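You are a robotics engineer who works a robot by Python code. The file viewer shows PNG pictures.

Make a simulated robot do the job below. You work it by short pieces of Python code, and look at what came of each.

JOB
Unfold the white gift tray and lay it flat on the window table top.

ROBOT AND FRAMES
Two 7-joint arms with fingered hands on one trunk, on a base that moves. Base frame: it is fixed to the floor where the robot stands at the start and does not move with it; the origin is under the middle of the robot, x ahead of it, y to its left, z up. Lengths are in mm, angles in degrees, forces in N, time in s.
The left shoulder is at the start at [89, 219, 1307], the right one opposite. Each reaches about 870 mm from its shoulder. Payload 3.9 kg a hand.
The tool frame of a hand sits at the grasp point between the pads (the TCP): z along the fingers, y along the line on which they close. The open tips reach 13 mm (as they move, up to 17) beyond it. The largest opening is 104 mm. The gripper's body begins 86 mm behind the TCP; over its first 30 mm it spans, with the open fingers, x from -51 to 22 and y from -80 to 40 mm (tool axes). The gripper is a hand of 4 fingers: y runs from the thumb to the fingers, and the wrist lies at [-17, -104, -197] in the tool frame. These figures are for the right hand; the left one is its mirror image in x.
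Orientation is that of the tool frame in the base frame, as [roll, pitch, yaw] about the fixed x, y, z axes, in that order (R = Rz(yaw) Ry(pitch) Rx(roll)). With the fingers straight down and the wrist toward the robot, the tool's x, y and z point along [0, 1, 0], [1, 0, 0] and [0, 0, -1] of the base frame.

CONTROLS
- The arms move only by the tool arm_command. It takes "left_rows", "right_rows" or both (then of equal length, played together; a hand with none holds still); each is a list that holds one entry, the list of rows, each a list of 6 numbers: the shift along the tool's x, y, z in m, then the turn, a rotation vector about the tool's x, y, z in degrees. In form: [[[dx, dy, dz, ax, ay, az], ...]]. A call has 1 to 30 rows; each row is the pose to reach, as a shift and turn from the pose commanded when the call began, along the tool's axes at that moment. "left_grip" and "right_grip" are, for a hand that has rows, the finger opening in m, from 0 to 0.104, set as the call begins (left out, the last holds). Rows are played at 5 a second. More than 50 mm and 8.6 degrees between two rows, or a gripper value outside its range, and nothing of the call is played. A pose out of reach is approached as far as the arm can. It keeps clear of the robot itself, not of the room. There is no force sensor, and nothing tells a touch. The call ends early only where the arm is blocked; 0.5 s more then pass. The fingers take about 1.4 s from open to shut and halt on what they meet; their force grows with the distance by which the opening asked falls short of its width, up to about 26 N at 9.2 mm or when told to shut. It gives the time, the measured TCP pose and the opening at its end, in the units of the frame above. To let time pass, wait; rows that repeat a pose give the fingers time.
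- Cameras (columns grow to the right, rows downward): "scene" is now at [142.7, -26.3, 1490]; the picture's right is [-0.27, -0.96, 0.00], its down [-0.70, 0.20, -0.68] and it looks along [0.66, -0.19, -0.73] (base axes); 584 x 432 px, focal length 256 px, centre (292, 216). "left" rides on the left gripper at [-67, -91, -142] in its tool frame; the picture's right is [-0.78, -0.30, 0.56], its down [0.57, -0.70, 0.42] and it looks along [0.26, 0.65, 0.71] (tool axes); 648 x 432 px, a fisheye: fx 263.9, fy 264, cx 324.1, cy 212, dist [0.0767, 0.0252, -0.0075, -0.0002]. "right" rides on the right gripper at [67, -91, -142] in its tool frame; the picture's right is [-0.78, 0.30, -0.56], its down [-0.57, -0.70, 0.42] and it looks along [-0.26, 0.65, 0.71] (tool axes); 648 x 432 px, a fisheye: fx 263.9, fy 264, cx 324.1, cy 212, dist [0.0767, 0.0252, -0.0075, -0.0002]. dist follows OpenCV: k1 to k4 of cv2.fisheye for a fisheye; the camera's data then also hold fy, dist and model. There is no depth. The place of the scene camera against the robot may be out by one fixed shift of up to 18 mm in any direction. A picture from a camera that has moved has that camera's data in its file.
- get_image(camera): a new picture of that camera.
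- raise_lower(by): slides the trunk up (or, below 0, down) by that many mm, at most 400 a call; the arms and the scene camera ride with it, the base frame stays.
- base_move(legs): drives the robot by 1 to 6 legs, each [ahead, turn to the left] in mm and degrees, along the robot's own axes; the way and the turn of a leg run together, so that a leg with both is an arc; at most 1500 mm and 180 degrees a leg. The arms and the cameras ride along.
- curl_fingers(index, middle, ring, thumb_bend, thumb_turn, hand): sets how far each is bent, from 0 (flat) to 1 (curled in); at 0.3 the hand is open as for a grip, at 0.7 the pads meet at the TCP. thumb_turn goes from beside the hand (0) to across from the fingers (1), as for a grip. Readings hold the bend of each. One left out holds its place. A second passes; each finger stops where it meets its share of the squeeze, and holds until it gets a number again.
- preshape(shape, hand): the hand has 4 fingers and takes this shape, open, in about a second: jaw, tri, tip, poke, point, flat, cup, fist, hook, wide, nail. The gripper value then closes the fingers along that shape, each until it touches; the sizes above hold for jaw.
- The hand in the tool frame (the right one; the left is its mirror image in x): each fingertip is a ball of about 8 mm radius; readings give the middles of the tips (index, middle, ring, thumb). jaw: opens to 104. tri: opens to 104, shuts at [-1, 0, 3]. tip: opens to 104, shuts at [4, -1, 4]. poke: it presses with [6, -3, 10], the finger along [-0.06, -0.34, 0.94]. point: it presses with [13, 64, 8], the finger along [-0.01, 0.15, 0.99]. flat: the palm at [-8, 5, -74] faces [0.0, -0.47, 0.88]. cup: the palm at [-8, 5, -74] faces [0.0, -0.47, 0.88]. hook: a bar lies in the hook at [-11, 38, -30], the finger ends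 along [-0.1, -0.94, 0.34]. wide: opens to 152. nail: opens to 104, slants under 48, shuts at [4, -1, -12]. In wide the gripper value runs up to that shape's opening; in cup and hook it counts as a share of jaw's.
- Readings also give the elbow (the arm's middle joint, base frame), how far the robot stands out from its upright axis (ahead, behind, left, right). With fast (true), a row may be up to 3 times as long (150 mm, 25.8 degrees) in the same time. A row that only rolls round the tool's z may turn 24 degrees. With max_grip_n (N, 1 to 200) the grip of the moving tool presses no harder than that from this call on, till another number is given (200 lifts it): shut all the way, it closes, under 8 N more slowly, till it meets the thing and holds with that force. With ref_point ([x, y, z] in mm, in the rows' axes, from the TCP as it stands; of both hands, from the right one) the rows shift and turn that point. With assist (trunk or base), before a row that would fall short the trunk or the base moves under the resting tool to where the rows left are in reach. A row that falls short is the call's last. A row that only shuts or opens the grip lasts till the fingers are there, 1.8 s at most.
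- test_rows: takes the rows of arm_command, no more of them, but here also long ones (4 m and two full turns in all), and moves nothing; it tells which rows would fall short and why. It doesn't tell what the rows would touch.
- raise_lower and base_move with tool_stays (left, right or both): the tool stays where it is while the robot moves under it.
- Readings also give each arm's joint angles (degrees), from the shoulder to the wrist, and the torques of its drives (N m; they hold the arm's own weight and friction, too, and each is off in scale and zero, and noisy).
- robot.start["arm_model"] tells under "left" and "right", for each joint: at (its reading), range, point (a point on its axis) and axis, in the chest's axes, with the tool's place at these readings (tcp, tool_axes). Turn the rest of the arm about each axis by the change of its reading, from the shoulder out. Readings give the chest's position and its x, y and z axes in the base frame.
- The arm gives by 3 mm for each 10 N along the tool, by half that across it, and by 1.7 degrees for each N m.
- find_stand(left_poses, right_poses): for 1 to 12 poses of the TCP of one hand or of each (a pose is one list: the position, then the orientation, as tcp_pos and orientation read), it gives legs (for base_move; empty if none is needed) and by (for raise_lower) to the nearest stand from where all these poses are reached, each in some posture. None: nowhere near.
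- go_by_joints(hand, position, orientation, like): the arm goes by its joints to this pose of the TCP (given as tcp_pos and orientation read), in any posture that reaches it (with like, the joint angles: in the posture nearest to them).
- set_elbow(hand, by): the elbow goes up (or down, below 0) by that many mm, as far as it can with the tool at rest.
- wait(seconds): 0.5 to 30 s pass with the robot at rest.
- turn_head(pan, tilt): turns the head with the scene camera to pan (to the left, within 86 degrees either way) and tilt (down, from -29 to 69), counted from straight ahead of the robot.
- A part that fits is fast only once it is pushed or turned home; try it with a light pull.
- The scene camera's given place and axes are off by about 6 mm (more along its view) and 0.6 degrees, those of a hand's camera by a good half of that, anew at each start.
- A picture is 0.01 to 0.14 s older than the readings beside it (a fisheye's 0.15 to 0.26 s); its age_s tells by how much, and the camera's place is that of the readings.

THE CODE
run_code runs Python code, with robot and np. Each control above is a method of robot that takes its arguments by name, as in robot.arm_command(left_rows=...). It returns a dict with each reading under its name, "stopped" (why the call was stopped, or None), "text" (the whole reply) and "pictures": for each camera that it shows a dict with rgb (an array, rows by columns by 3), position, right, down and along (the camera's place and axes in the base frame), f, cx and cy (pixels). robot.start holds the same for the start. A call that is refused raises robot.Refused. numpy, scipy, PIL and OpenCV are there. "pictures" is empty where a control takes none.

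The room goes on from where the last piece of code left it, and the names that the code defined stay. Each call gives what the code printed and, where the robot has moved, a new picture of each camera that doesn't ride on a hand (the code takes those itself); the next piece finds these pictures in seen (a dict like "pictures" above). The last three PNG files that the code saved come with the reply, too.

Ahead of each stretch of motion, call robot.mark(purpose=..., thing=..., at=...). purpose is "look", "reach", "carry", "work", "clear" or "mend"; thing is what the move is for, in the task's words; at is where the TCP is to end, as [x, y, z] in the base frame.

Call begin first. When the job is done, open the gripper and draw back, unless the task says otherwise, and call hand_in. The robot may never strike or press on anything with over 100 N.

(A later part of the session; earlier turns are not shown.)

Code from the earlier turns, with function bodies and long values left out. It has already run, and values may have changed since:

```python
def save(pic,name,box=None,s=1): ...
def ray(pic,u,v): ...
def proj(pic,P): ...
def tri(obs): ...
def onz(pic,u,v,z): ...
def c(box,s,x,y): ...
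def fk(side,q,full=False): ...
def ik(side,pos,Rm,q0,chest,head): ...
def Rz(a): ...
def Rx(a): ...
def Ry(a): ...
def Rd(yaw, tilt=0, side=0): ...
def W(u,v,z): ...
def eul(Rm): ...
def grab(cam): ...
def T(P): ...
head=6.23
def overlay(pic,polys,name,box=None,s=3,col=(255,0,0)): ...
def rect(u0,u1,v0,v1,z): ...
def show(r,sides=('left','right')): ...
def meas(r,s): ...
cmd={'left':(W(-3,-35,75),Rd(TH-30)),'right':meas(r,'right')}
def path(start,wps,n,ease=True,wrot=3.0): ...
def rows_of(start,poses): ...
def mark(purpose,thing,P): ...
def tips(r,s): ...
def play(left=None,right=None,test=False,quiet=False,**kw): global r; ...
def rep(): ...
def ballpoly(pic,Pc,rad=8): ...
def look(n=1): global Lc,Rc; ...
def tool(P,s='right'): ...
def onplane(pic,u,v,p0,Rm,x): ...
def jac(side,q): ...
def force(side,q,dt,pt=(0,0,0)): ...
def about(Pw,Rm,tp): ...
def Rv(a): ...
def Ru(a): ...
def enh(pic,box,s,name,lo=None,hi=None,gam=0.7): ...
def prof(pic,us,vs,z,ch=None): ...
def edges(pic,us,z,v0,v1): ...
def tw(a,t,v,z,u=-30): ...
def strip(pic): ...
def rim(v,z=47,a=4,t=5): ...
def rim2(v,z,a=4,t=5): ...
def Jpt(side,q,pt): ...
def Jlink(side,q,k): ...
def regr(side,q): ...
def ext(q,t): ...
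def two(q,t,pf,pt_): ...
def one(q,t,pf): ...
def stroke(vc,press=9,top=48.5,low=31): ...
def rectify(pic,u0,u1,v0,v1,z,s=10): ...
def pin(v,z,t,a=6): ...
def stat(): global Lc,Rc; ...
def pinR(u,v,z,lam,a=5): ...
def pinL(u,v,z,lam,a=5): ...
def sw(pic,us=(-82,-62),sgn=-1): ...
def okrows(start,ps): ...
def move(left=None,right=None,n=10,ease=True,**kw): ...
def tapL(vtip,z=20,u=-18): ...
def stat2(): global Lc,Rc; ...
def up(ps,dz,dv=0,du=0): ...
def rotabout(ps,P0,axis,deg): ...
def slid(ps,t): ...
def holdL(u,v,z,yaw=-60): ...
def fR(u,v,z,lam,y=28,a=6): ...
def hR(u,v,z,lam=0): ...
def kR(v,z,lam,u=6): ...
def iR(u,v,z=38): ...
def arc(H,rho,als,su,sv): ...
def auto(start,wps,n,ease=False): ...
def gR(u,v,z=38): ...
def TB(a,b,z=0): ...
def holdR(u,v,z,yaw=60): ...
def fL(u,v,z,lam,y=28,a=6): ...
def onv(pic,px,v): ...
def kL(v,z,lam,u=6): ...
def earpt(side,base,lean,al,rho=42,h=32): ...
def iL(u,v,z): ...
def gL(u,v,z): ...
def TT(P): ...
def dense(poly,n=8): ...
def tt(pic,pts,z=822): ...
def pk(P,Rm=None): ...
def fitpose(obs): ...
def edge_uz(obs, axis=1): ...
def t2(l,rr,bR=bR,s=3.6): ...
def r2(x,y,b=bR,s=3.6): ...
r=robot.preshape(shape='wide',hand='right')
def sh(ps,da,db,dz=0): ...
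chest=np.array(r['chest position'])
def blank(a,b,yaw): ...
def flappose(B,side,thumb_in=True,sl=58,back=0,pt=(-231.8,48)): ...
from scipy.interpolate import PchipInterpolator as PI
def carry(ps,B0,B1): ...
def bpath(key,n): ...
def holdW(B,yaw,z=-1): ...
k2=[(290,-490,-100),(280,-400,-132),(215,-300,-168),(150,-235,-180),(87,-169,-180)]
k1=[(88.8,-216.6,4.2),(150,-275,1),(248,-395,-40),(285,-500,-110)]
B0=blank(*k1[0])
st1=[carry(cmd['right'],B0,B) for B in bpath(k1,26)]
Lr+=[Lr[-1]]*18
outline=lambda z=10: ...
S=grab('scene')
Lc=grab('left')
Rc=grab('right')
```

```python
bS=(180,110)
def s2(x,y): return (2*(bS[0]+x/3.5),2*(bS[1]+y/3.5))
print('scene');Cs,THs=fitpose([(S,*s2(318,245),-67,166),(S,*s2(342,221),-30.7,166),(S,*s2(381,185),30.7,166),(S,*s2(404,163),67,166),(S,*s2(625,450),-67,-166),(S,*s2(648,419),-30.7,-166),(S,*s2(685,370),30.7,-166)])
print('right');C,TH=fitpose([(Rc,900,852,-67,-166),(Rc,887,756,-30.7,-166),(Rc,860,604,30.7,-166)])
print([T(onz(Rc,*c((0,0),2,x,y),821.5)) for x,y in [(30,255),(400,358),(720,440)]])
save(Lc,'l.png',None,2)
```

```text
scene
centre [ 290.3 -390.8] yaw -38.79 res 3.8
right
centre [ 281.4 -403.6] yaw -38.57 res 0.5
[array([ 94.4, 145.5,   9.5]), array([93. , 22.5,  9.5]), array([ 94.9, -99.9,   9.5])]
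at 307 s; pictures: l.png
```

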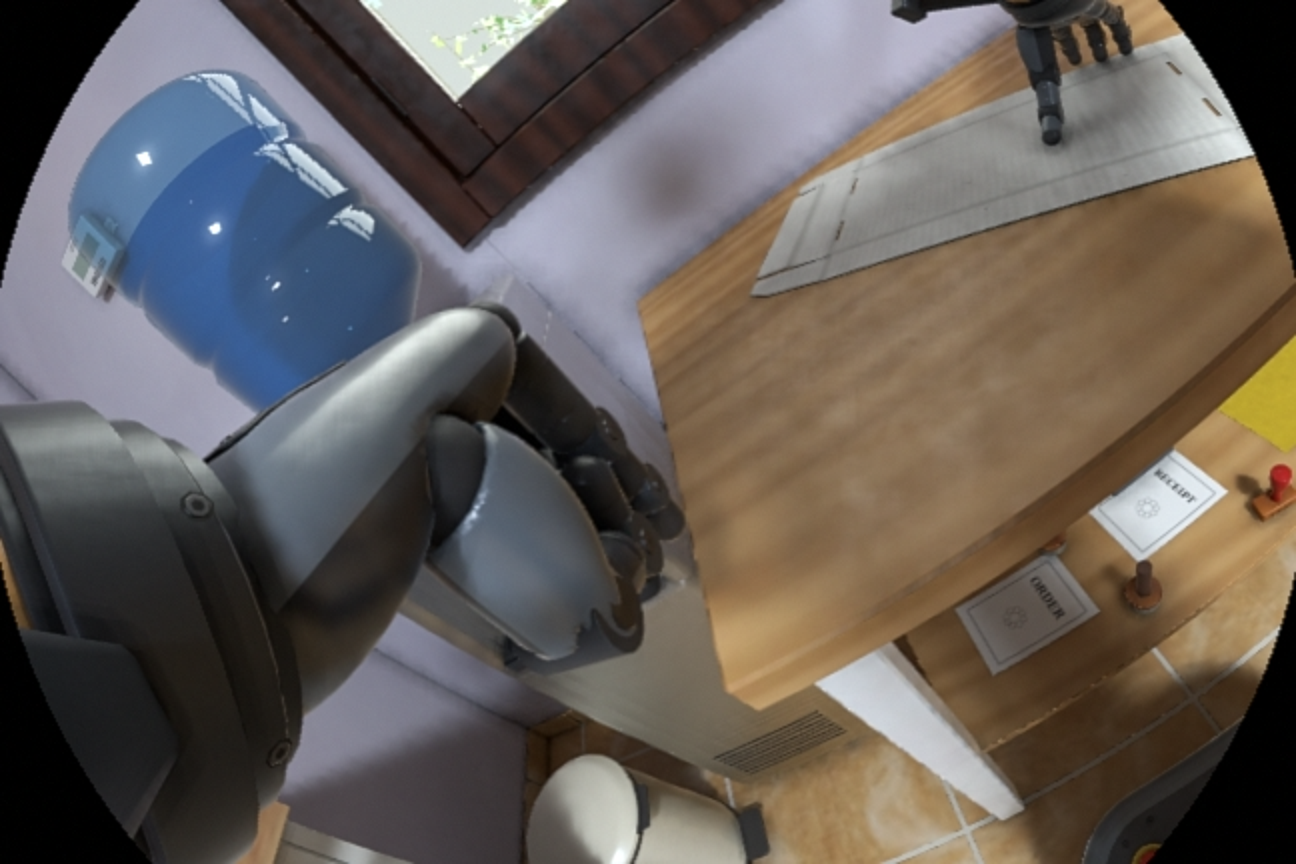

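```python
B0=blank(282,-402,-38.6);C,TH=B0
PR=flappose(B0,'right',False);PRb=flappose(B0,'right',False,back=40)
wR=[up(cmd['right'],25),(TB(220,-540,95),Rd(5,10)),PRb]
a1=auto(cmd['right'],wR,14,True);print(len(a1))
for yw,cb in ((-105,-350),(-115,-350)):
    kk=[(282,-402,-38.6),(290,-385,-75),(288,cb,yw)]
    seq=a1[1::2]+[PR]+[flappose(B,'right',False) for B in bpath(kk,8)]
    q=np.array(r['right_joint angles'])
    for p in seq: q,e=ik('right',*p,q,chest,head)
    print(yw,q,e);play(right=seq,test=True)
    k2=[(288,cb,yw),(275,-320,-135),(205,-262,-168),(140,-215,-180),(87,-169,-180)]
    seq=path(cmd['left'],[flappose(blank(*k2[0]),'left',False,back=40)],4,False)+[flappose(blank(*k2[0]),'left',False)]+[flappose(B,'left',False) for B in bpath(k2,10)]
    q=np.array(r['left_joint angles'])
    for i,p in enumerate(seq):
        q,e=ik('left',*p,q,chest,head)
        if i in (4,9,14): Pj=fk('left',q,True)[2];print('  L',q,round(e,1),'elbow',TT(chest+Rz(head)@Pj[3]),'wrist',TT(chest+Rz(head)@Pj[5]))
    play(left=seq,test=True)
```

```text
27
-105 [  32.9   21.  -105.8  101.5  -32.2 -112.   121. ] 0.0007499193978740726
right hand would fall short: row 19, 20, 21, 22 (row 19: the arm would meet the robot's body; short by 12.0 mm and 2.0 degrees; another posture of the arm reaches the last pose; with assist the robot looks for a place from which the rows are in reach)
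right fingertips at the last pose, as now bent (base frame): [[680.0, -176.0, 920.0], [678.0, -202.0, 920.0], [673.0, -227.0, 921.0], [538.0, -169.0, 831.0]]
  L [ -7.3  35.4 -69.3 109.2 -70.6 -51.6  94.9] 0.0 elbow [-254.9   76.7  230.4] wrist [-121.4 -231.2  161.9]
  L [  77.1   65.9 -144.    96.1 -107.7  -53.4  169. ] 95.1 elbow [-13.4 144.  490.9] wrist [ 14.9  70.  157.7]
  L [  65.8   70.4 -144.    77.9 -138.1  -74.7  169. ] 143.6 elbow [-47.6 168.8 463.7] wrist [-19.9 223.9 125.2]
left hand would fall short: row 9, 10, 11, 12, 13, 14, 15 (row 9: joint 7 at its end (1 is at the shoulder); short by 35.0 mm and 8.0 degrees; another posture of the arm reaches the last pose; with assist the robot looks for a place from which the rows are in reach)
left fingertips at the last pose, as now bent (base frame): [[584.0, 162.0, 860.0], [599.0, 193.0, 898.0], [617.0, 202.0, 904.0], [582.0, 188.0, 894.0]]
-115 [  22.5    8.   -92.8   86.7  -39.3 -112.   114.3] 0.0008835469992730269
right hand would fall short: row 19, 20, 21, 22 (row 19: the arm would meet the robot's body; short by 40.0 mm and 8.0 degrees; another posture of the arm reaches the last pose; with assist the robot looks for a place from which the rows are in reach)
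right fingertips at the last pose, as now bent (base frame): [[691.0, -148.0, 920.0], [684.0, -173.0, 920.0], [675.0, -197.0, 921.0], [552.0, -117.0, 831.0]]
  L [ -5.6  48.  -64.6 112.6 -70.9 -37.3 101.5] 0.0 elbow [-241.7  128.8  267.6] wrist [ -94.5 -161.9  161.9]
  L [  76.7   65.9 -144.    94.7 -110.5  -54.3  169. ] 106.2 elbow [-14.2 144.6 489.9] wrist [ 16.7  79.5 154.9]
  L [  65.8   70.4 -144.    77.9 -138.1  -74.7  169. ] 143.6 elbow [-47.6 168.8 463.7] wrist [-19.9 223.9 125.2]
every row is in reach
left fingertips at the last pose, as now bent (base frame): [[584.0, 162.0, 860.0], [599.0, 193.0, 898.0], [617.0, 202.0, 904.0], [582.0, 188.0, 894.0]]
at 307 s; pictures: scene
```

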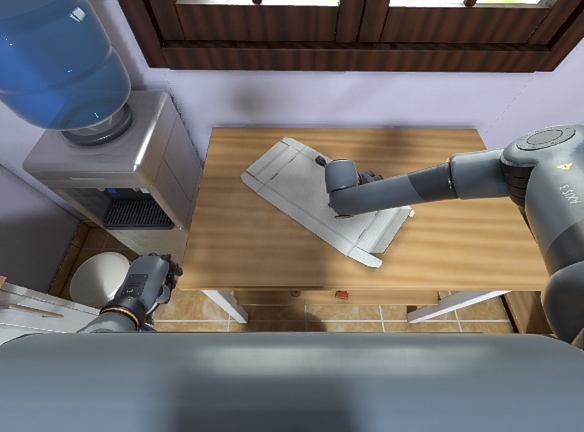

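```python
def fp(B,side,k=1.0,back=0):
    return flappose(B,side,False,58+21*k,back,(-231.8+11.8*k,48+10*k))
for yw,cb in ((-115,-420),(-120,-450),(-125,-470)):
    kk=[(282,-402,-38.6),(290,(-402+cb)/2,-75),(290,cb,yw)]
    Bs=bpath(kk,8)
    seq=a1[1::2]+[PR]+[fp(B,'right',min(1,(i+1)/3)) for i,B in enumerate(Bs)]
    print(yw,cb);print(robot.test_rows(right_rows=[rows_of(cmd['right'],seq)])['text'].split('\n')[0])
    k2=[(290,cb,yw),(275,cb+60,-145),(205,-280,-172),(140,-215,-180),(87,-169,-180)]
    seq=path(cmd['left'],[fp(blank(*k2[0]),'left',0,40)],6,False)+[fp(blank(*k2[0]),'left',0)]+[fp(B,'left',min(1,(i+1)/3)) for i,B in enumerate(bpath(k2,14))]
    print('   ',robot.test_rows(left_rows=[rows_of(cmd['left'],seq)])['text'].split('\n')[0])
```

```text
-115 -420
every row is in reach
    every row is in reach
-120 -450
every row is in reach
    every row is in reach
-125 -470
every row is in reach
    every row is in reach
at 307 s; pictures: scene
```

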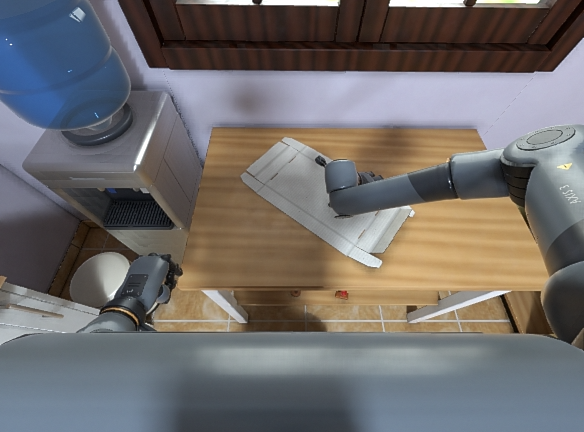

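```python
for k in (1.0,1.5,2.2):
  for ca,cb in ((230,-520),(200,-600),(160,-450)):
    kk=[(282,-402,-38.6),(290,-430,-75),(285,-480,-120),((285+ca)/2,(cb-480)/2,-160),(ca,cb,-180)]
    Bs=bpath(kk,14)
    seq=a1[2::3]+[PR]+[fp(B,'right',k*min(1,(i+1)/4)) for i,B in enumerate(Bs)]
    print(k,ca,cb,robot.test_rows(right_rows=[rows_of(cmd['right'],seq)])['text'].split('\n')[0][:170],len(seq))
```

```text
1.0 230 -520 right hand would fall short: row 21, 22, 23, 24 (row 21: the arm would meet the robot's body; short by 24.0 mm and 8.0 degrees; another posture of the arm reaches the las 24
1.0 200 -600 right hand would fall short: row 21, 22, 23, 24 (row 21: the arm would meet the robot's body; short by 18.0 mm and 8.0 degrees; another posture of the arm reaches the las 24
1.0 160 -450 right hand would fall short: row 20, 21, 22, 23, 24 (row 20: the arm would meet the robot's body; short by 17.0 mm and 7.0 degrees; another posture of the arm reaches the 24
1.5 230 -520 every row is in reach 24
1.5 200 -600 right hand would fall short: row 21, 22, 23, 24 (row 21: the arm would meet the robot's body; short by 3.0 mm and 1.0 degrees; another posture of the arm reaches the last 24
1.5 160 -450 right hand would fall short: row 20, 21, 22, 23, 24 (row 20: the arm would meet the robot's body; short by 8.0 mm and 3.0 degrees; another posture of the arm reaches the  24
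2.2 230 -520 every row is in reach 24
2.2 200 -600 every row is in reach 24
2.2 160 -450 every row is in reach 24
at 307 s; pictures: scene
```

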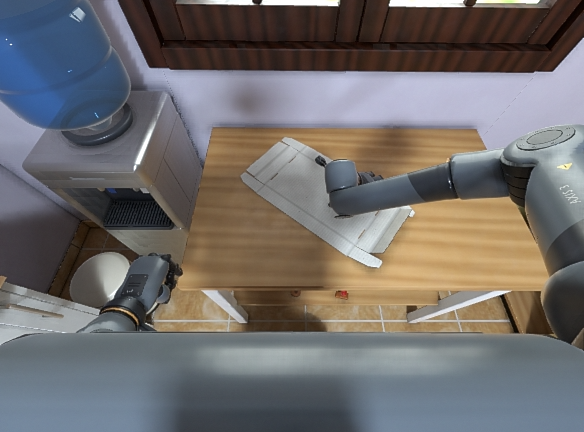

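```python
def fq(B,side,d,back=0,w0=16,c0=21):
    a1_,a2_,a3_=np.radians([w0+d/3,w0+c0+2*d/3,w0+2*c0+d])
    x=44.5*np.cos(a1_)+5.5*np.cos(a2_)+27*np.cos(a3_);z=44.5*np.sin(a1_)+5.5*np.sin(a2_)+27*np.sin(a3_)
    return flappose(B,side,False,w0+2*c0+d,back,(-170.3-x,9.5+z))
for d in (40,48,55):
  for ca,cb in ((87,-169),(87,-230),(87,-300)):
    kk=[(282,-402,-38.6),(290,-430,-75),(285,-450,-120),(225,(cb-450)/2-40,-165),(150,cb-60,-180),(ca,cb,-180)]
    Bs=bpath(kk,18)
    seq=a1[2::3]+[PR]+[fq(B,'right',d*min(1,(i+1)/6)) for i,B in enumerate(Bs)]
    print(d,ca,cb,robot.test_rows(right_rows=[rows_of(cmd['right'],seq)])['text'].split('\n')[0][:150],len(seq))
```

```text
40 87 -169 right hand would fall short: row 21, 22, 23, 24, 25, 26, 27, 28 (row 21: the arm would meet the robot's body; short by 5.0 mm and 1.0 degrees; no clea 28
40 87 -230 right hand would fall short: row 23, 24, 25, 26, 27, 28 (row 23: the arm would meet the robot's body; short by 28.0 mm and 5.0 degrees; no clear postu 28
40 87 -300 right hand would fall short: row 26, 27, 28 (row 26: the arm would meet the robot's body; short by 19.0 mm and 0.0 degrees; the last pose is in reach  28
48 87 -169 right hand would fall short: row 23, 24, 25, 26, 27, 28 (row 23: the arm would meet the robot's body; short by 28.0 mm and 4.0 degrees; no clear postu 28
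48 87 -230 right hand would fall short: row 24, 25, 26, 27, 28 (row 24: the arm would meet the robot's body; short by 4.0 mm and 0.0 degrees; no clear posture re 28
48 87 -300 right hand would fall short: row 27, 28 (row 27: the arm would meet the robot's body; short by 10.0 mm and 0.0 degrees; another posture of the arm rea 28
55 87 -169 right hand would fall short: row 24, 25, 26, 27, 28 (row 24: the arm would meet the robot's body; short by 25.0 mm and 2.0 degrees; no clear posture r 28
55 87 -230 right hand would fall short: row 26, 27, 28 (row 26: the arm would meet the robot's body; short by 21.0 mm and 0.0 degrees; the last pose is in reach  28
55 87 -300 every row is in reach 28
at 307 s; pictures: scene
```

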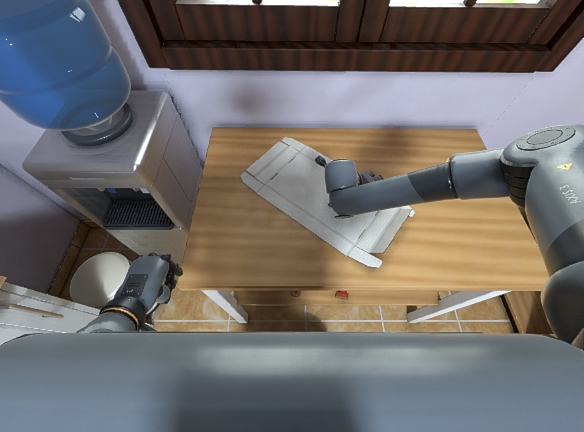

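```python
PRb=fq(B0,'right',0,38)
rows=[up(cmd['right'],16),up(cmd['right'],42)]
rows+=auto(rows[-1],[(TB(210,-550,100),Rd(10,14)),PRb],14,False)
print(len(rows))
mark('reach','inner wall of the right end',fq(B0,'right',0)[0])
play(right=rows,right_grip=0.03)
S=grab('scene');Rc=grab('right')
def endpoly(w0=16,c0=21):
    a=np.radians([w0,w0+c0,w0+2*c0]);x=np.cumsum(np.array([44.5,5.5,40])*np.cos(a));z=np.cumsum(np.array([44.5,5.5,40])*np.sin(a))
    pr=[(-170.3,9.5)]+[(-170.3-x[i],9.5+z[i]) for i in range(3)]
    return [[W(-87,v,z_) for v,z_ in pr]+[W(87,v,z_) for v,z_ in pr[::-1]],[W(-87,*pr[1]),W(87,*pr[1])]]
overlay(Rc,endpoly()+[rect(-91.3,91.3,-170.3,170.3,9.5)],'r.png',None,2)
overlay(S,endpoly()+[rect(-91.3,91.3,-170.3,170.3,9.5)],'s.png',(220,120,480,300),4.5)
```

```text
18
left cmd [-450.7   99.7  123. ] err [ 1.6 -0.5 -0.2] rot [-0.2 -0.  -0.1] w 0.0 [0.71, 0.93, 0.95, 1.0, 1.0] 
   q [-36.5, 94.3, -44.7, 140.8, -60.5, -56.0, 125.6] tq [0.81, 5.85, 2.21, 5.67, -0.81, -0.49, -0.18] 
   tips [[-443.8, 93.9, 120.2], [-471.0, 96.4, 163.6], [-486.4, 107.0, 171.2], [-457.7, 83.4, 159.3]]
right cmd [  -8.  -253.5   82.7] err [-1.3 -0.7  1.2] rot [ 0.1 -0.   0. ] w 29.1 [0.58, 0.59, 0.59, 0.59, 1.0] 
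   q [-24.9, 64.7, -17.9, 97.6, -22.9, 39.4, 58.4] tq [2.3, 7.76, 8.48, 5.89, 0.42, 0.57, -0.01] 
   tips [[-18.7, -233.7, 92.1], [1.8, -232.3, 92.6], [21.5, -234.8, 96.2], [-8.6, -271.9, 69.1]]
at 313 s; pictures: scene, r.png, s.png
```

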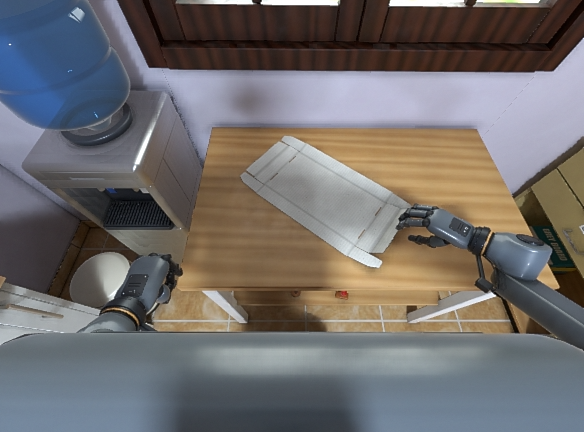

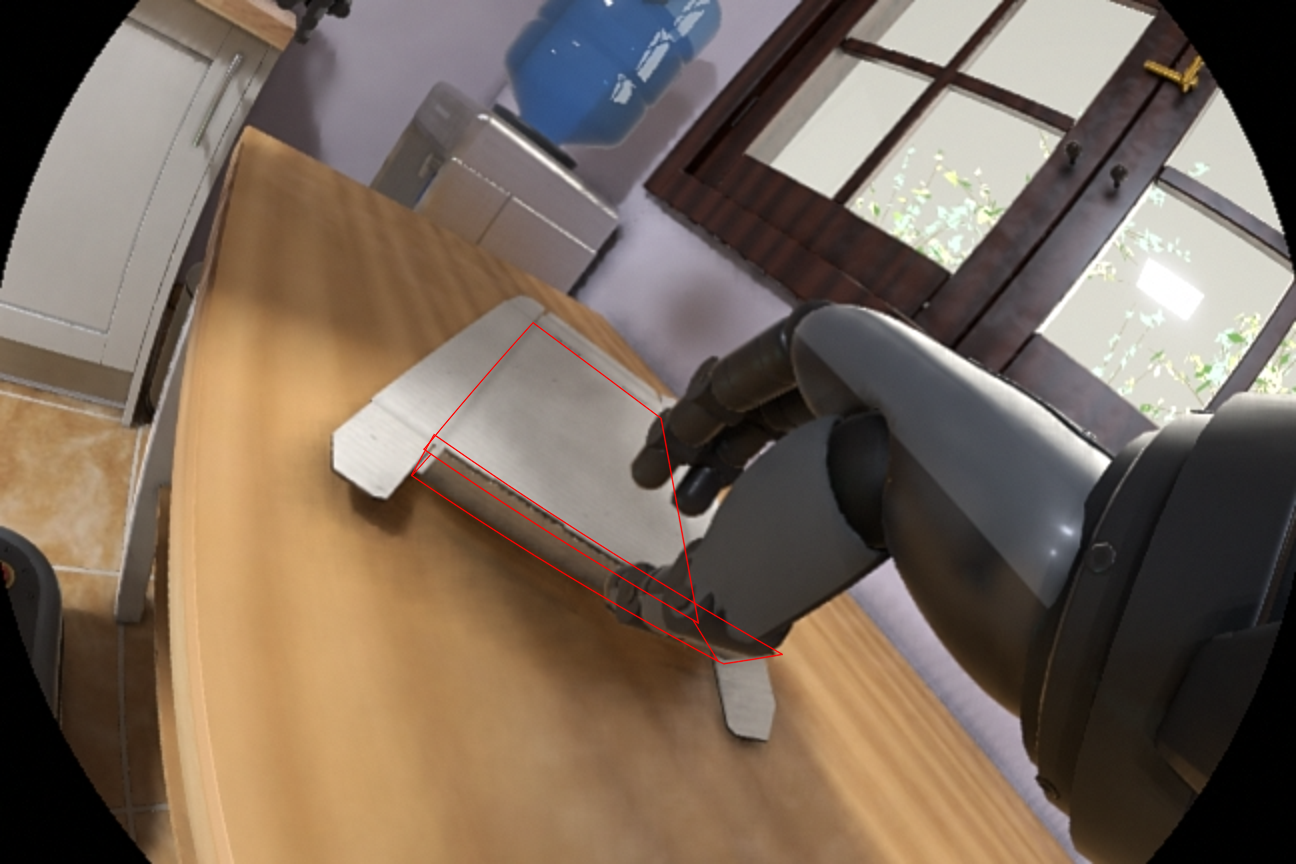

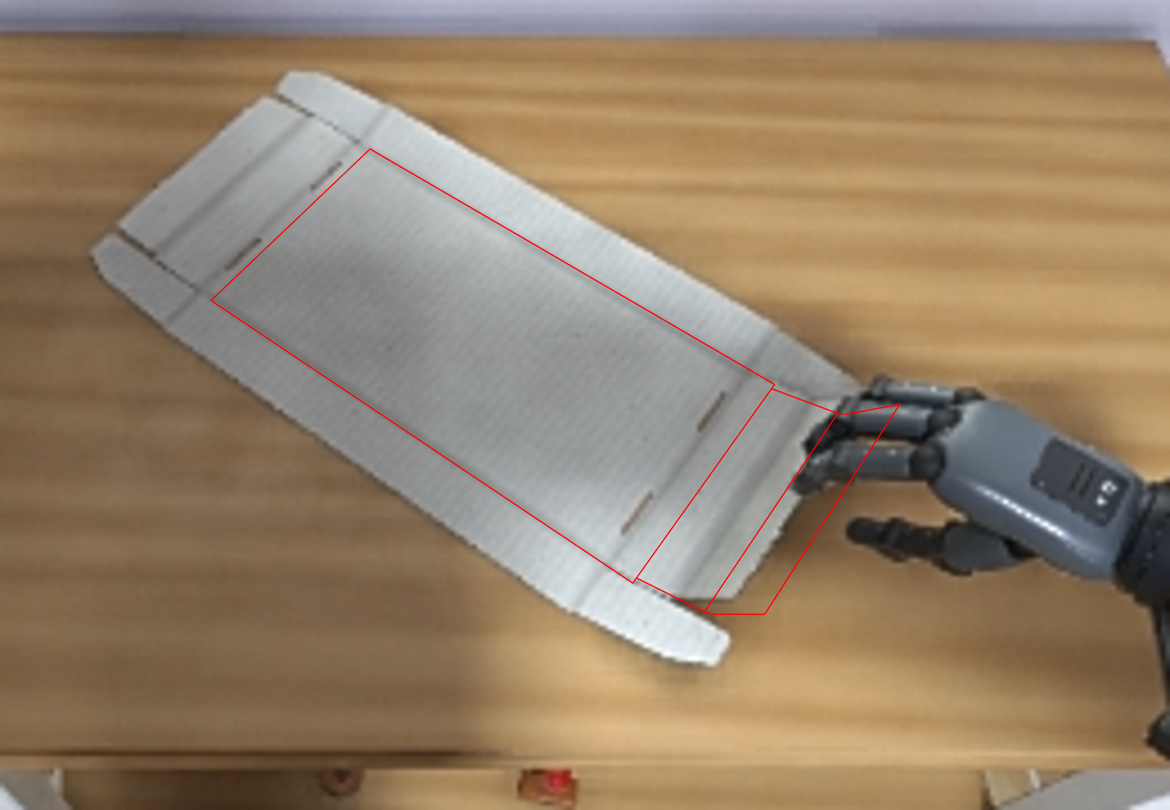

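```python
S=grab('scene');Lc=grab('left');Rc=grab('right')
save(S,'s.png',s=2);save(Lc,'l.png',s=2);overlay(Rc,outline(),'r.png',s=2)
print(TT(C),TH)
```

```text
[ 282. -402.    0.] -32.300000000000004
at 313 s; pictures: s.png, l.png, r.png
```

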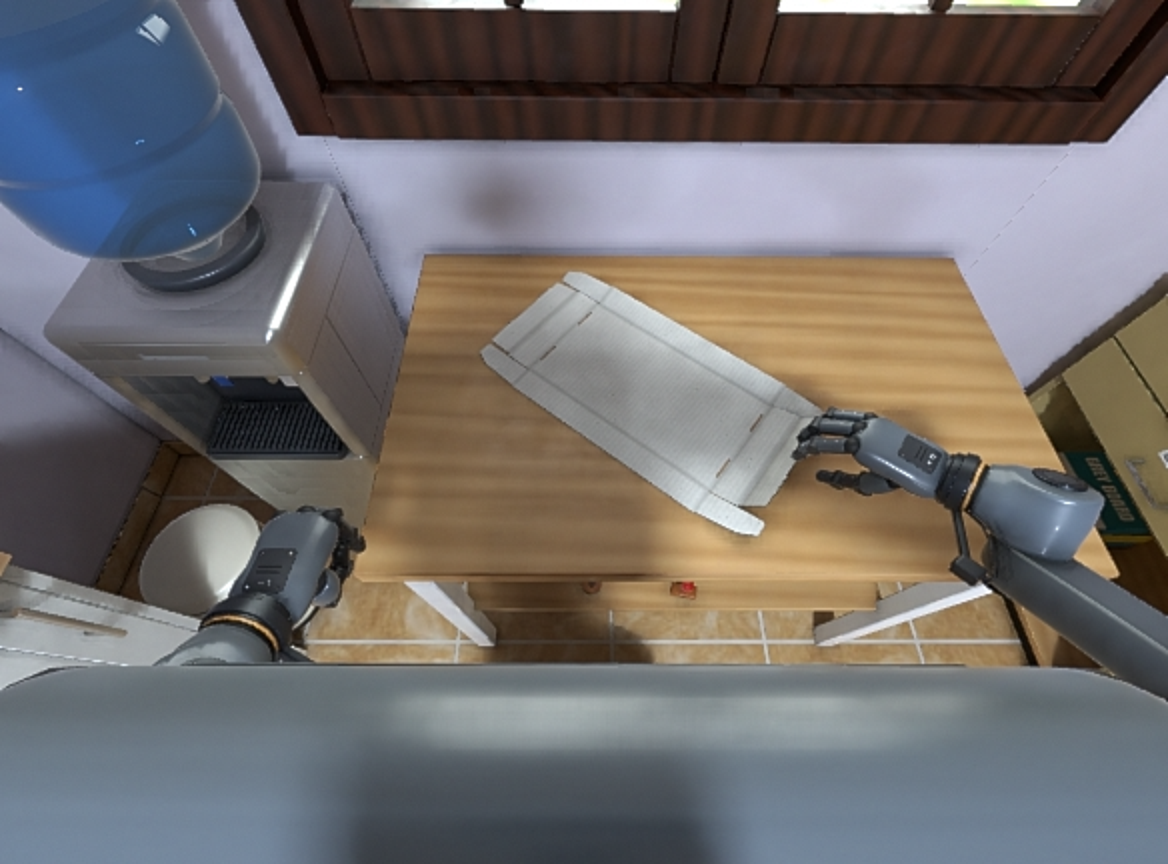

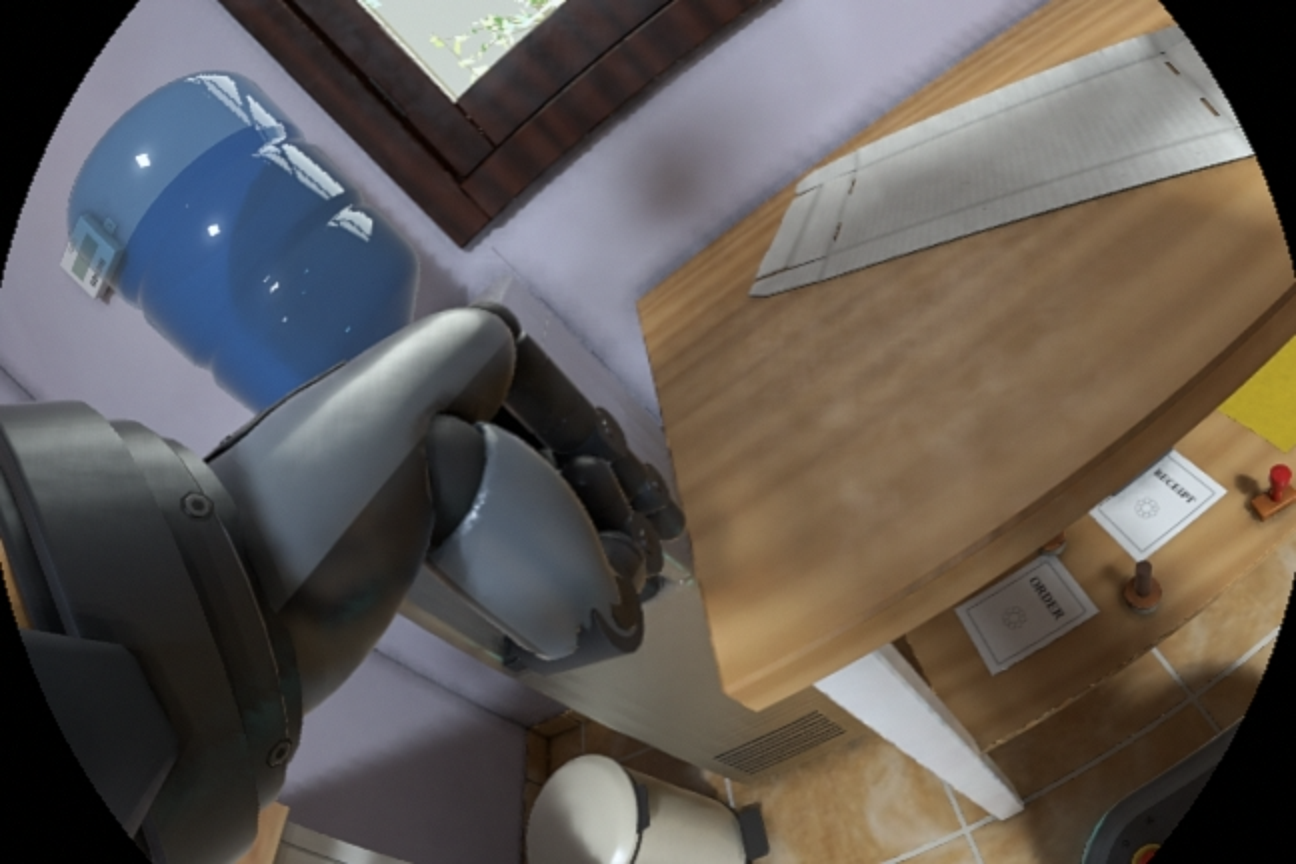

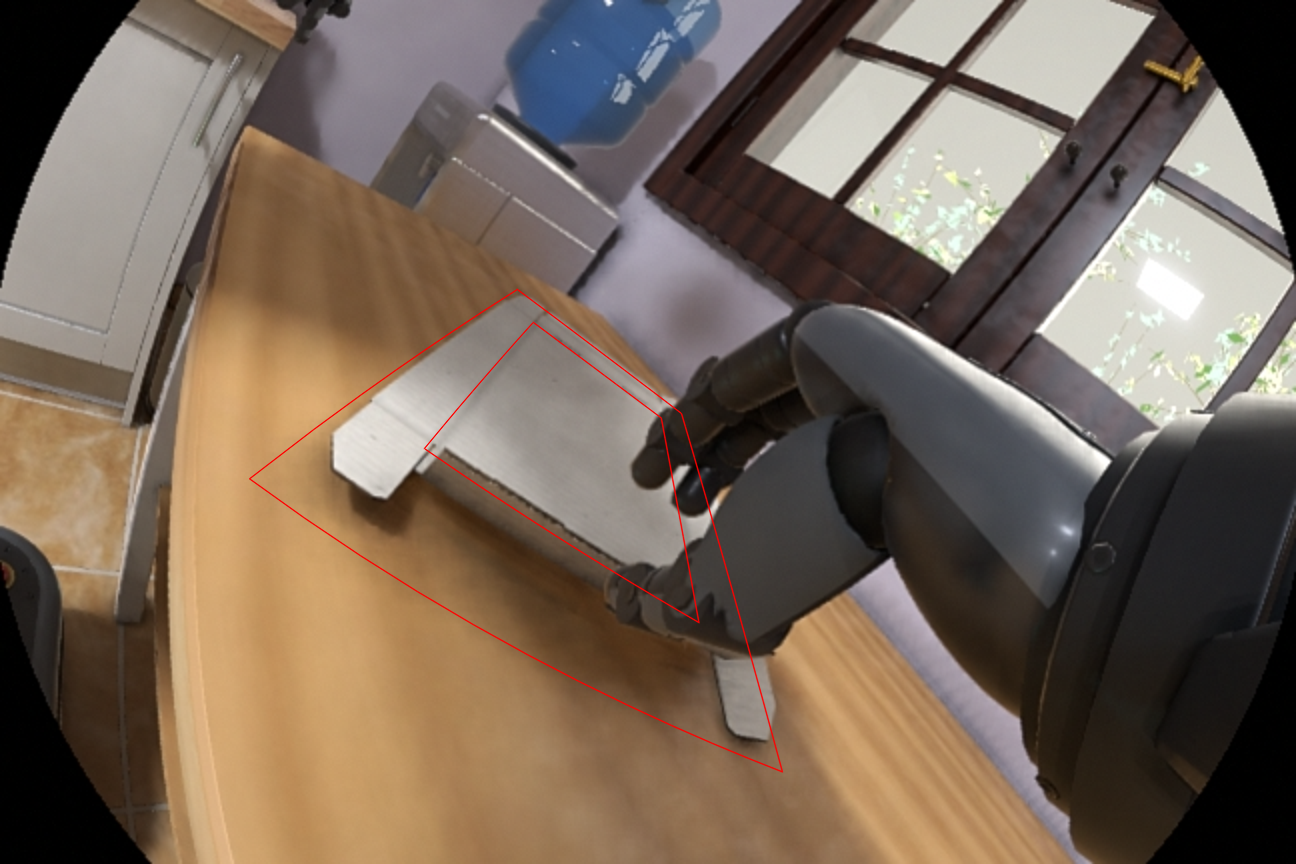

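```python
keys=[(282,-402,-38.6),(290,-430,-75),(285,-470,-120),(235,-470,-160),(190,-440,-180)]
def turnrows(keys,n,dmax=48,nd=8):
    Bs=bpath(keys,n);return Bs,[fq(B,'right',dmax*min(1,(i+1)/nd)) for i,B in enumerate(Bs)]
Bs,rows=turnrows(keys,30)
g0=fq(B0,'right',0)
print(okrows(g0,rows))
for B,p_ in list(zip(Bs,rows))[::3]+[(Bs[-1],rows[-1])]:
    cs=[TT(B[0]+Rz(B[1])@np.array([u,v,0]))[:2].round() for u,v in [(-134,-257),(-134,257),(134,257),(134,-257)]]
    print(TT(B[0])[:2].round(),round(B[1]-6.3),'tcp',TT(p_[0]).round(),'wrist',TT(p_[0]+p_[1]@np.array([-17,-104,-197])).round(),cs)
print(robot.test_rows(right_rows=[rows_of(cmd['right'],[g0]+rows[1::2])])['text'])
```

```text
True
[ 283. -403.] -41 tcp [ 127. -573.   54.] wrist [  23. -720.  185.] [array([  14., -511.]), array([ 349., -121.]), array([ 552., -296.]), array([ 217., -686.])]
[ 286. -411.] -50 tcp [ 113. -544.   62.] wrist [  23. -640.  242.] [array([   3., -471.]), array([ 398., -143.]), array([ 569., -350.]), array([ 174., -678.])]
[ 289. -421.] -64 tcp [ 100. -504.   66.] wrist [  46. -548.  278.] [array([  -1., -412.]), array([ 462., -189.]), array([ 579., -430.]), array([ 116., -654.])]
[ 290. -436.] -81 tcp [  89. -459.   67.] wrist [  47. -482.  285.] [array([  16., -342.]), array([ 524., -264.]), array([ 564., -529.]), array([  56., -607.])]
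[ 288. -457.] -100 tcp [  91. -414.   67.] wrist [  43. -423.  285.] [array([  59., -280.]), array([ 565., -371.]), array([ 518., -635.]), array([  12., -544.])]
[ 285. -470.] -120 tcp [ 114. -363.   67.] wrist [  66. -355.  285.] [array([ 128., -226.]), array([ 575., -481.]), array([ 442., -714.]), array([  -5., -459.])]
[ 269. -470.] -139 tcp [ 142. -313.   67.] wrist [  99. -290.  285.] [array([ 201., -188.]), array([ 539., -575.]), array([ 337., -752.]), array([  -1., -365.])]
[ 242. -470.] -156 tcp [ 167. -283.   67.] wrist [ 132. -248.  285.] [array([ 259., -181.]), array([ 470., -649.]), array([ 226., -759.]), array([  14., -291.])]
[ 219. -464.] -168 tcp [ 186. -265.   67.] wrist [ 160. -223.  285.] [array([ 298., -185.]), array([ 403., -688.]), array([ 141., -743.]), array([  35., -240.])]
[ 199. -448.] -177 tcp [ 195. -246.   67.] wrist [ 176. -201.  285.] [array([ 318., -183.]), array([ 348., -696.]), array([  80., -712.]), array([  50., -199.])]
[ 190. -440.] -180 tcp [ 198. -238.   67.] wrist [ 181. -193.  285.] [array([ 324., -183.]), array([ 324., -697.]), array([  56., -697.]), array([  56., -183.])]
every row is in reach
right fingertips at the last pose, as now bent (base frame): [[755.0, -142.0, 870.0], [735.0, -145.0, 869.0], [715.0, -149.0, 873.0], [741.0, -100.0, 883.0]]
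at 313 s; pictures: scene
```

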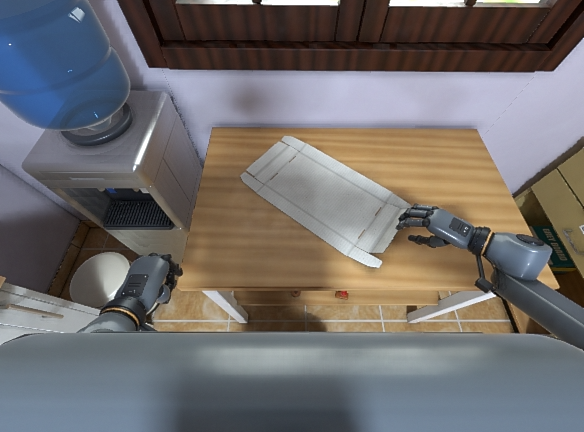

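```python
mark('reach','raised end flap of the gift tray',g0[0])
move(right=[g0],n=5,quiet=True)
play(right=[g0],right_grip=0.0)
Rc=grab('right');save(Rc,'r.png',s=2)
```

```text
left cmd [-450.7   99.7  123. ] err [ 1.4 -0.6 -0.1] rot [-0.2 -0.  -0.1] w 0.0 [0.71, 0.93, 0.95, 1.0, 1.0] 
   q [-36.5, 94.3, -44.7, 140.8, -60.5, -56.0, 125.6] tq [0.77, 6.29, 2.29, 5.69, -0.83, -0.49, -0.19] 
   tips [[-444.1, 93.7, 120.3], [-471.2, 96.3, 163.7], [-486.7, 106.8, 171.3], [-457.9, 83.3, 159.4]]
right cmd [  -8.  -233.4   50.5] err [-0.4 -1.9  1.4] rot [-0.  -0.1 -0. ] w 0.0 [0.7, 0.71, 0.71, 0.69, 1.0] 
   q [-18.7, 60.3, -23.7, 92.2, -24.3, 38.7, 56.7] tq [2.96, 7.44, 7.98, 5.54, 0.41, 0.44, 0.03] 
   tips [[-14.9, -229.8, 50.6], [2.7, -229.9, 52.7], [22.0, -232.0, 52.4], [-8.2, -241.1, 46.3]]
at 316 s; pictures: scene, r.png
```

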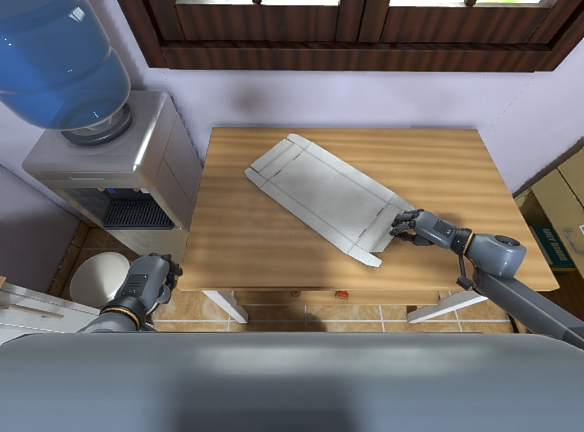

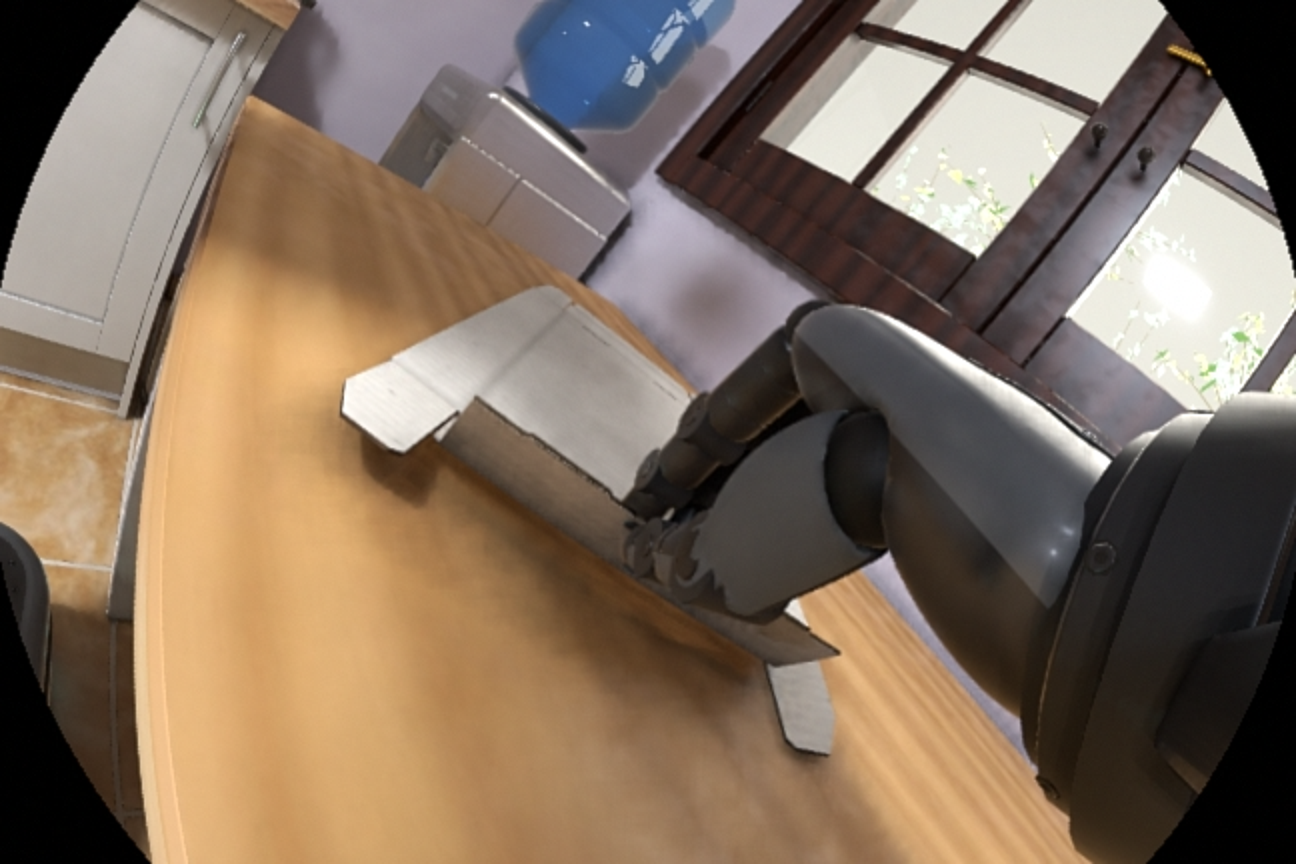

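```python
S=grab('scene')
def out2(B,z=10):
    f=lambda u,v:B[0]+Rz(B[1])@np.array([u,v,z])
    return [[f(u,v) for u,v in [(-134,-170),(-134,170),(-124,257),(124,257),(134,170),(134,-170)]],[f(u,v) for u,v in [(-91.3,-170.3),(-91.3,170.3),(91.3,170.3),(91.3,-170.3),(-91.3,-170.3)]]]
Bt=blank(286,-408,-40.5)
overlay(Rc,out2(Bt),'r.png',box=(130,110,450,400),s=4)
overlay(S,out2((Bt[0]+Rz(6.3)@np.array([9,12,0]),Bt[1])),'s.png',box=(220,110,440,290),s=5)
keys=[(282,-402,-38.6),(283,-430,-75),(279,-470,-120),(233,-470,-160),(190,-440,-180)]
Bs,rows=turnrows(keys,30)
print(okrows(g0,rows));play(right=rows,test=True)
```

```text
True
every row is in reach
right fingertips at the last pose, as now bent (base frame): [[751.0, -125.0, 875.0], [733.0, -129.0, 876.0], [714.0, -129.0, 878.0], [743.0, -115.0, 880.0]]
at 316 s; pictures: scene, r.png, s.png
```

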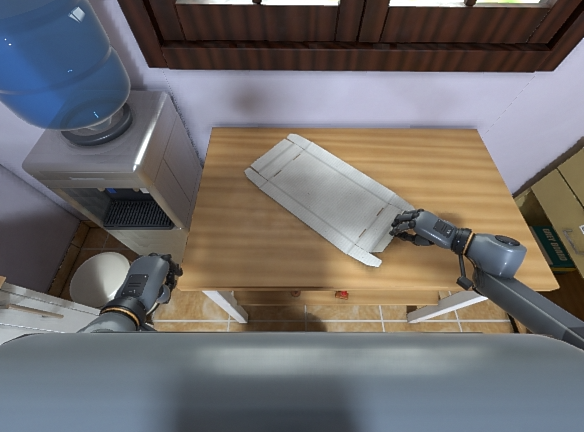

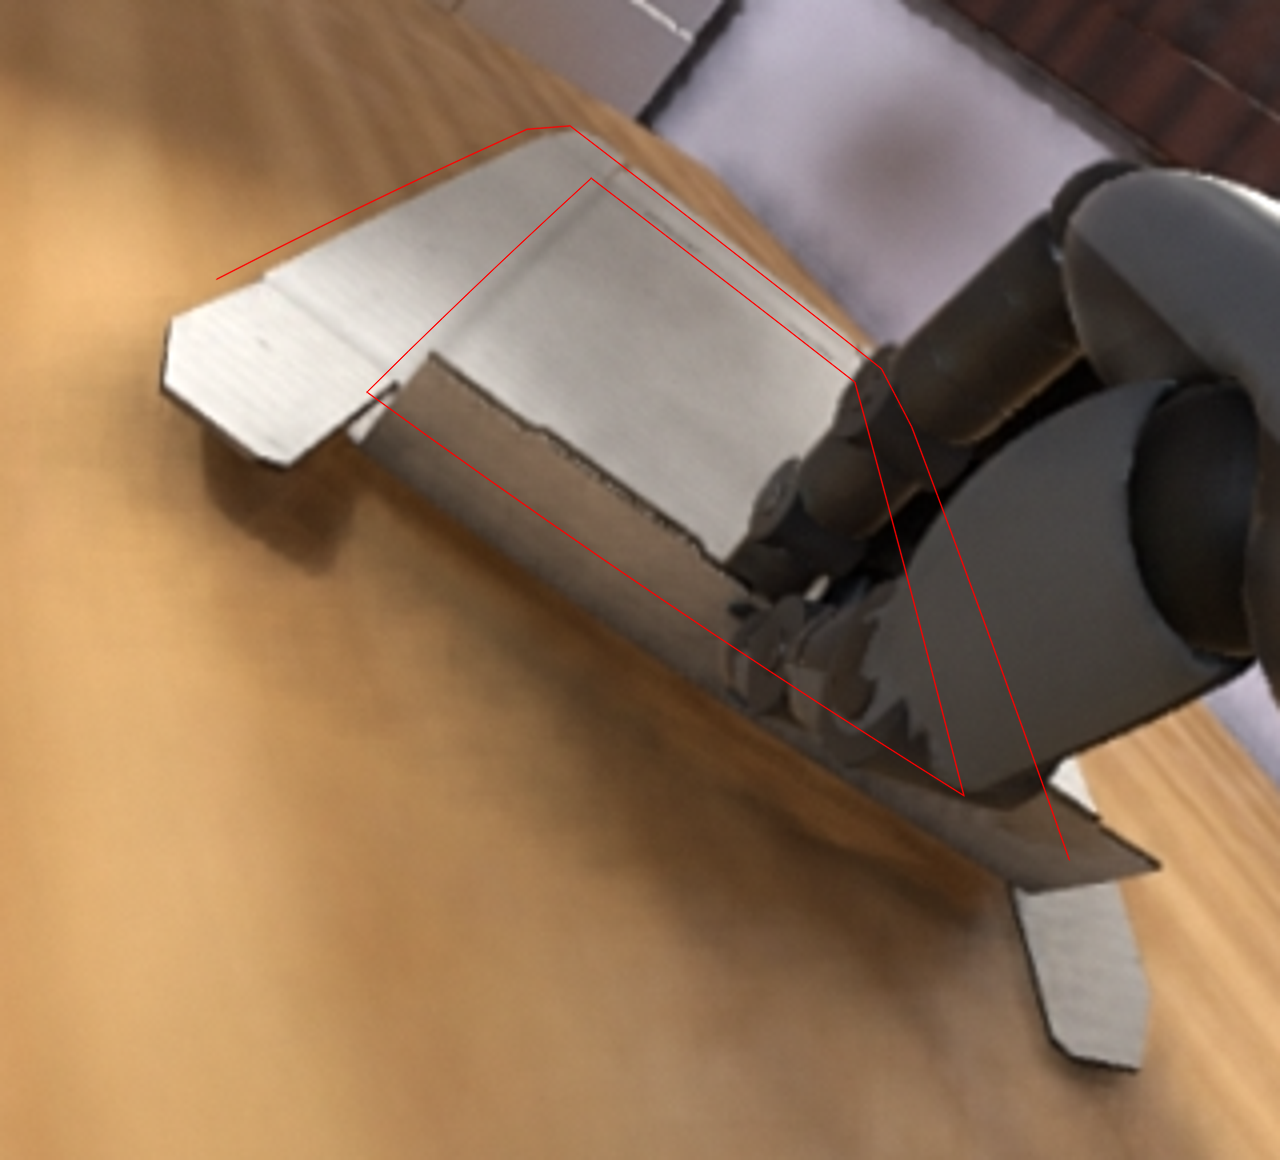

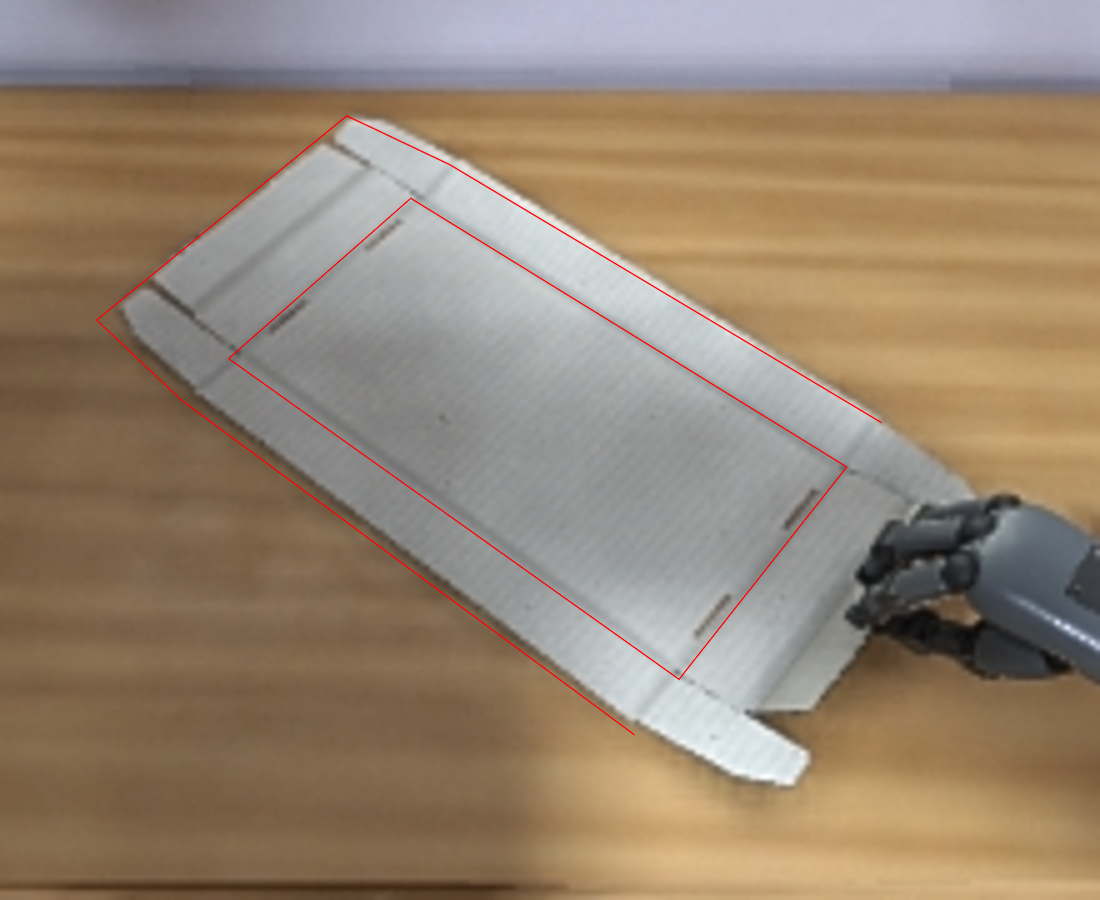

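```python
mark('carry','unfolded gift tray (turn it on the table)',rows[-1][0])
play(right=rows[:15])
Rc=grab('right');S=grab('scene')
overlay(Rc,out2(Bs[14]),'r.png',s=2)
overlay(S,out2((Bs[14][0]+Rz(6.3)@np.array([9,12,0]),Bs[14][1])),'s.png',box=(200,100,500,340),s=4)
```

```text
left cmd [-450.7   99.7  123. ] err [ 1.4 -0.3 -0.3] rot [-0.2 -0.  -0.1] w 0.0 [0.71, 0.93, 0.95, 1.0, 1.0] 
   q [-36.5, 94.1, -44.8, 140.7, -60.5, -55.9, 125.5] tq [0.83, 6.62, 2.42, 5.7, -0.86, -0.42, -0.13] 
   tips [[-444.1, 94.1, 120.1], [-471.2, 96.6, 163.5], [-486.7, 107.2, 171.1], [-457.9, 83.6, 159.2]]
right cmd [-156.6  -99.9   67.1] err [-1.2  1.8  0.1] rot [-0.   0.1  0.1] w 0.0 [0.7, 0.71, 0.71, 0.69, 1.0] 
   q [54.3, 55.3, -95.2, 129.5, 31.0, -80.7, 121.3] tq [7.65, 2.64, 7.92, 5.4, -0.8, -0.22, -0.04] 
   tips [[-156.9, -91.2, 62.2], [-151.9, -108.1, 63.0], [-149.3, -125.8, 66.0], [-165.5, -100.6, 67.8]]
at 320 s; pictures: scene, r.png, s.png
```

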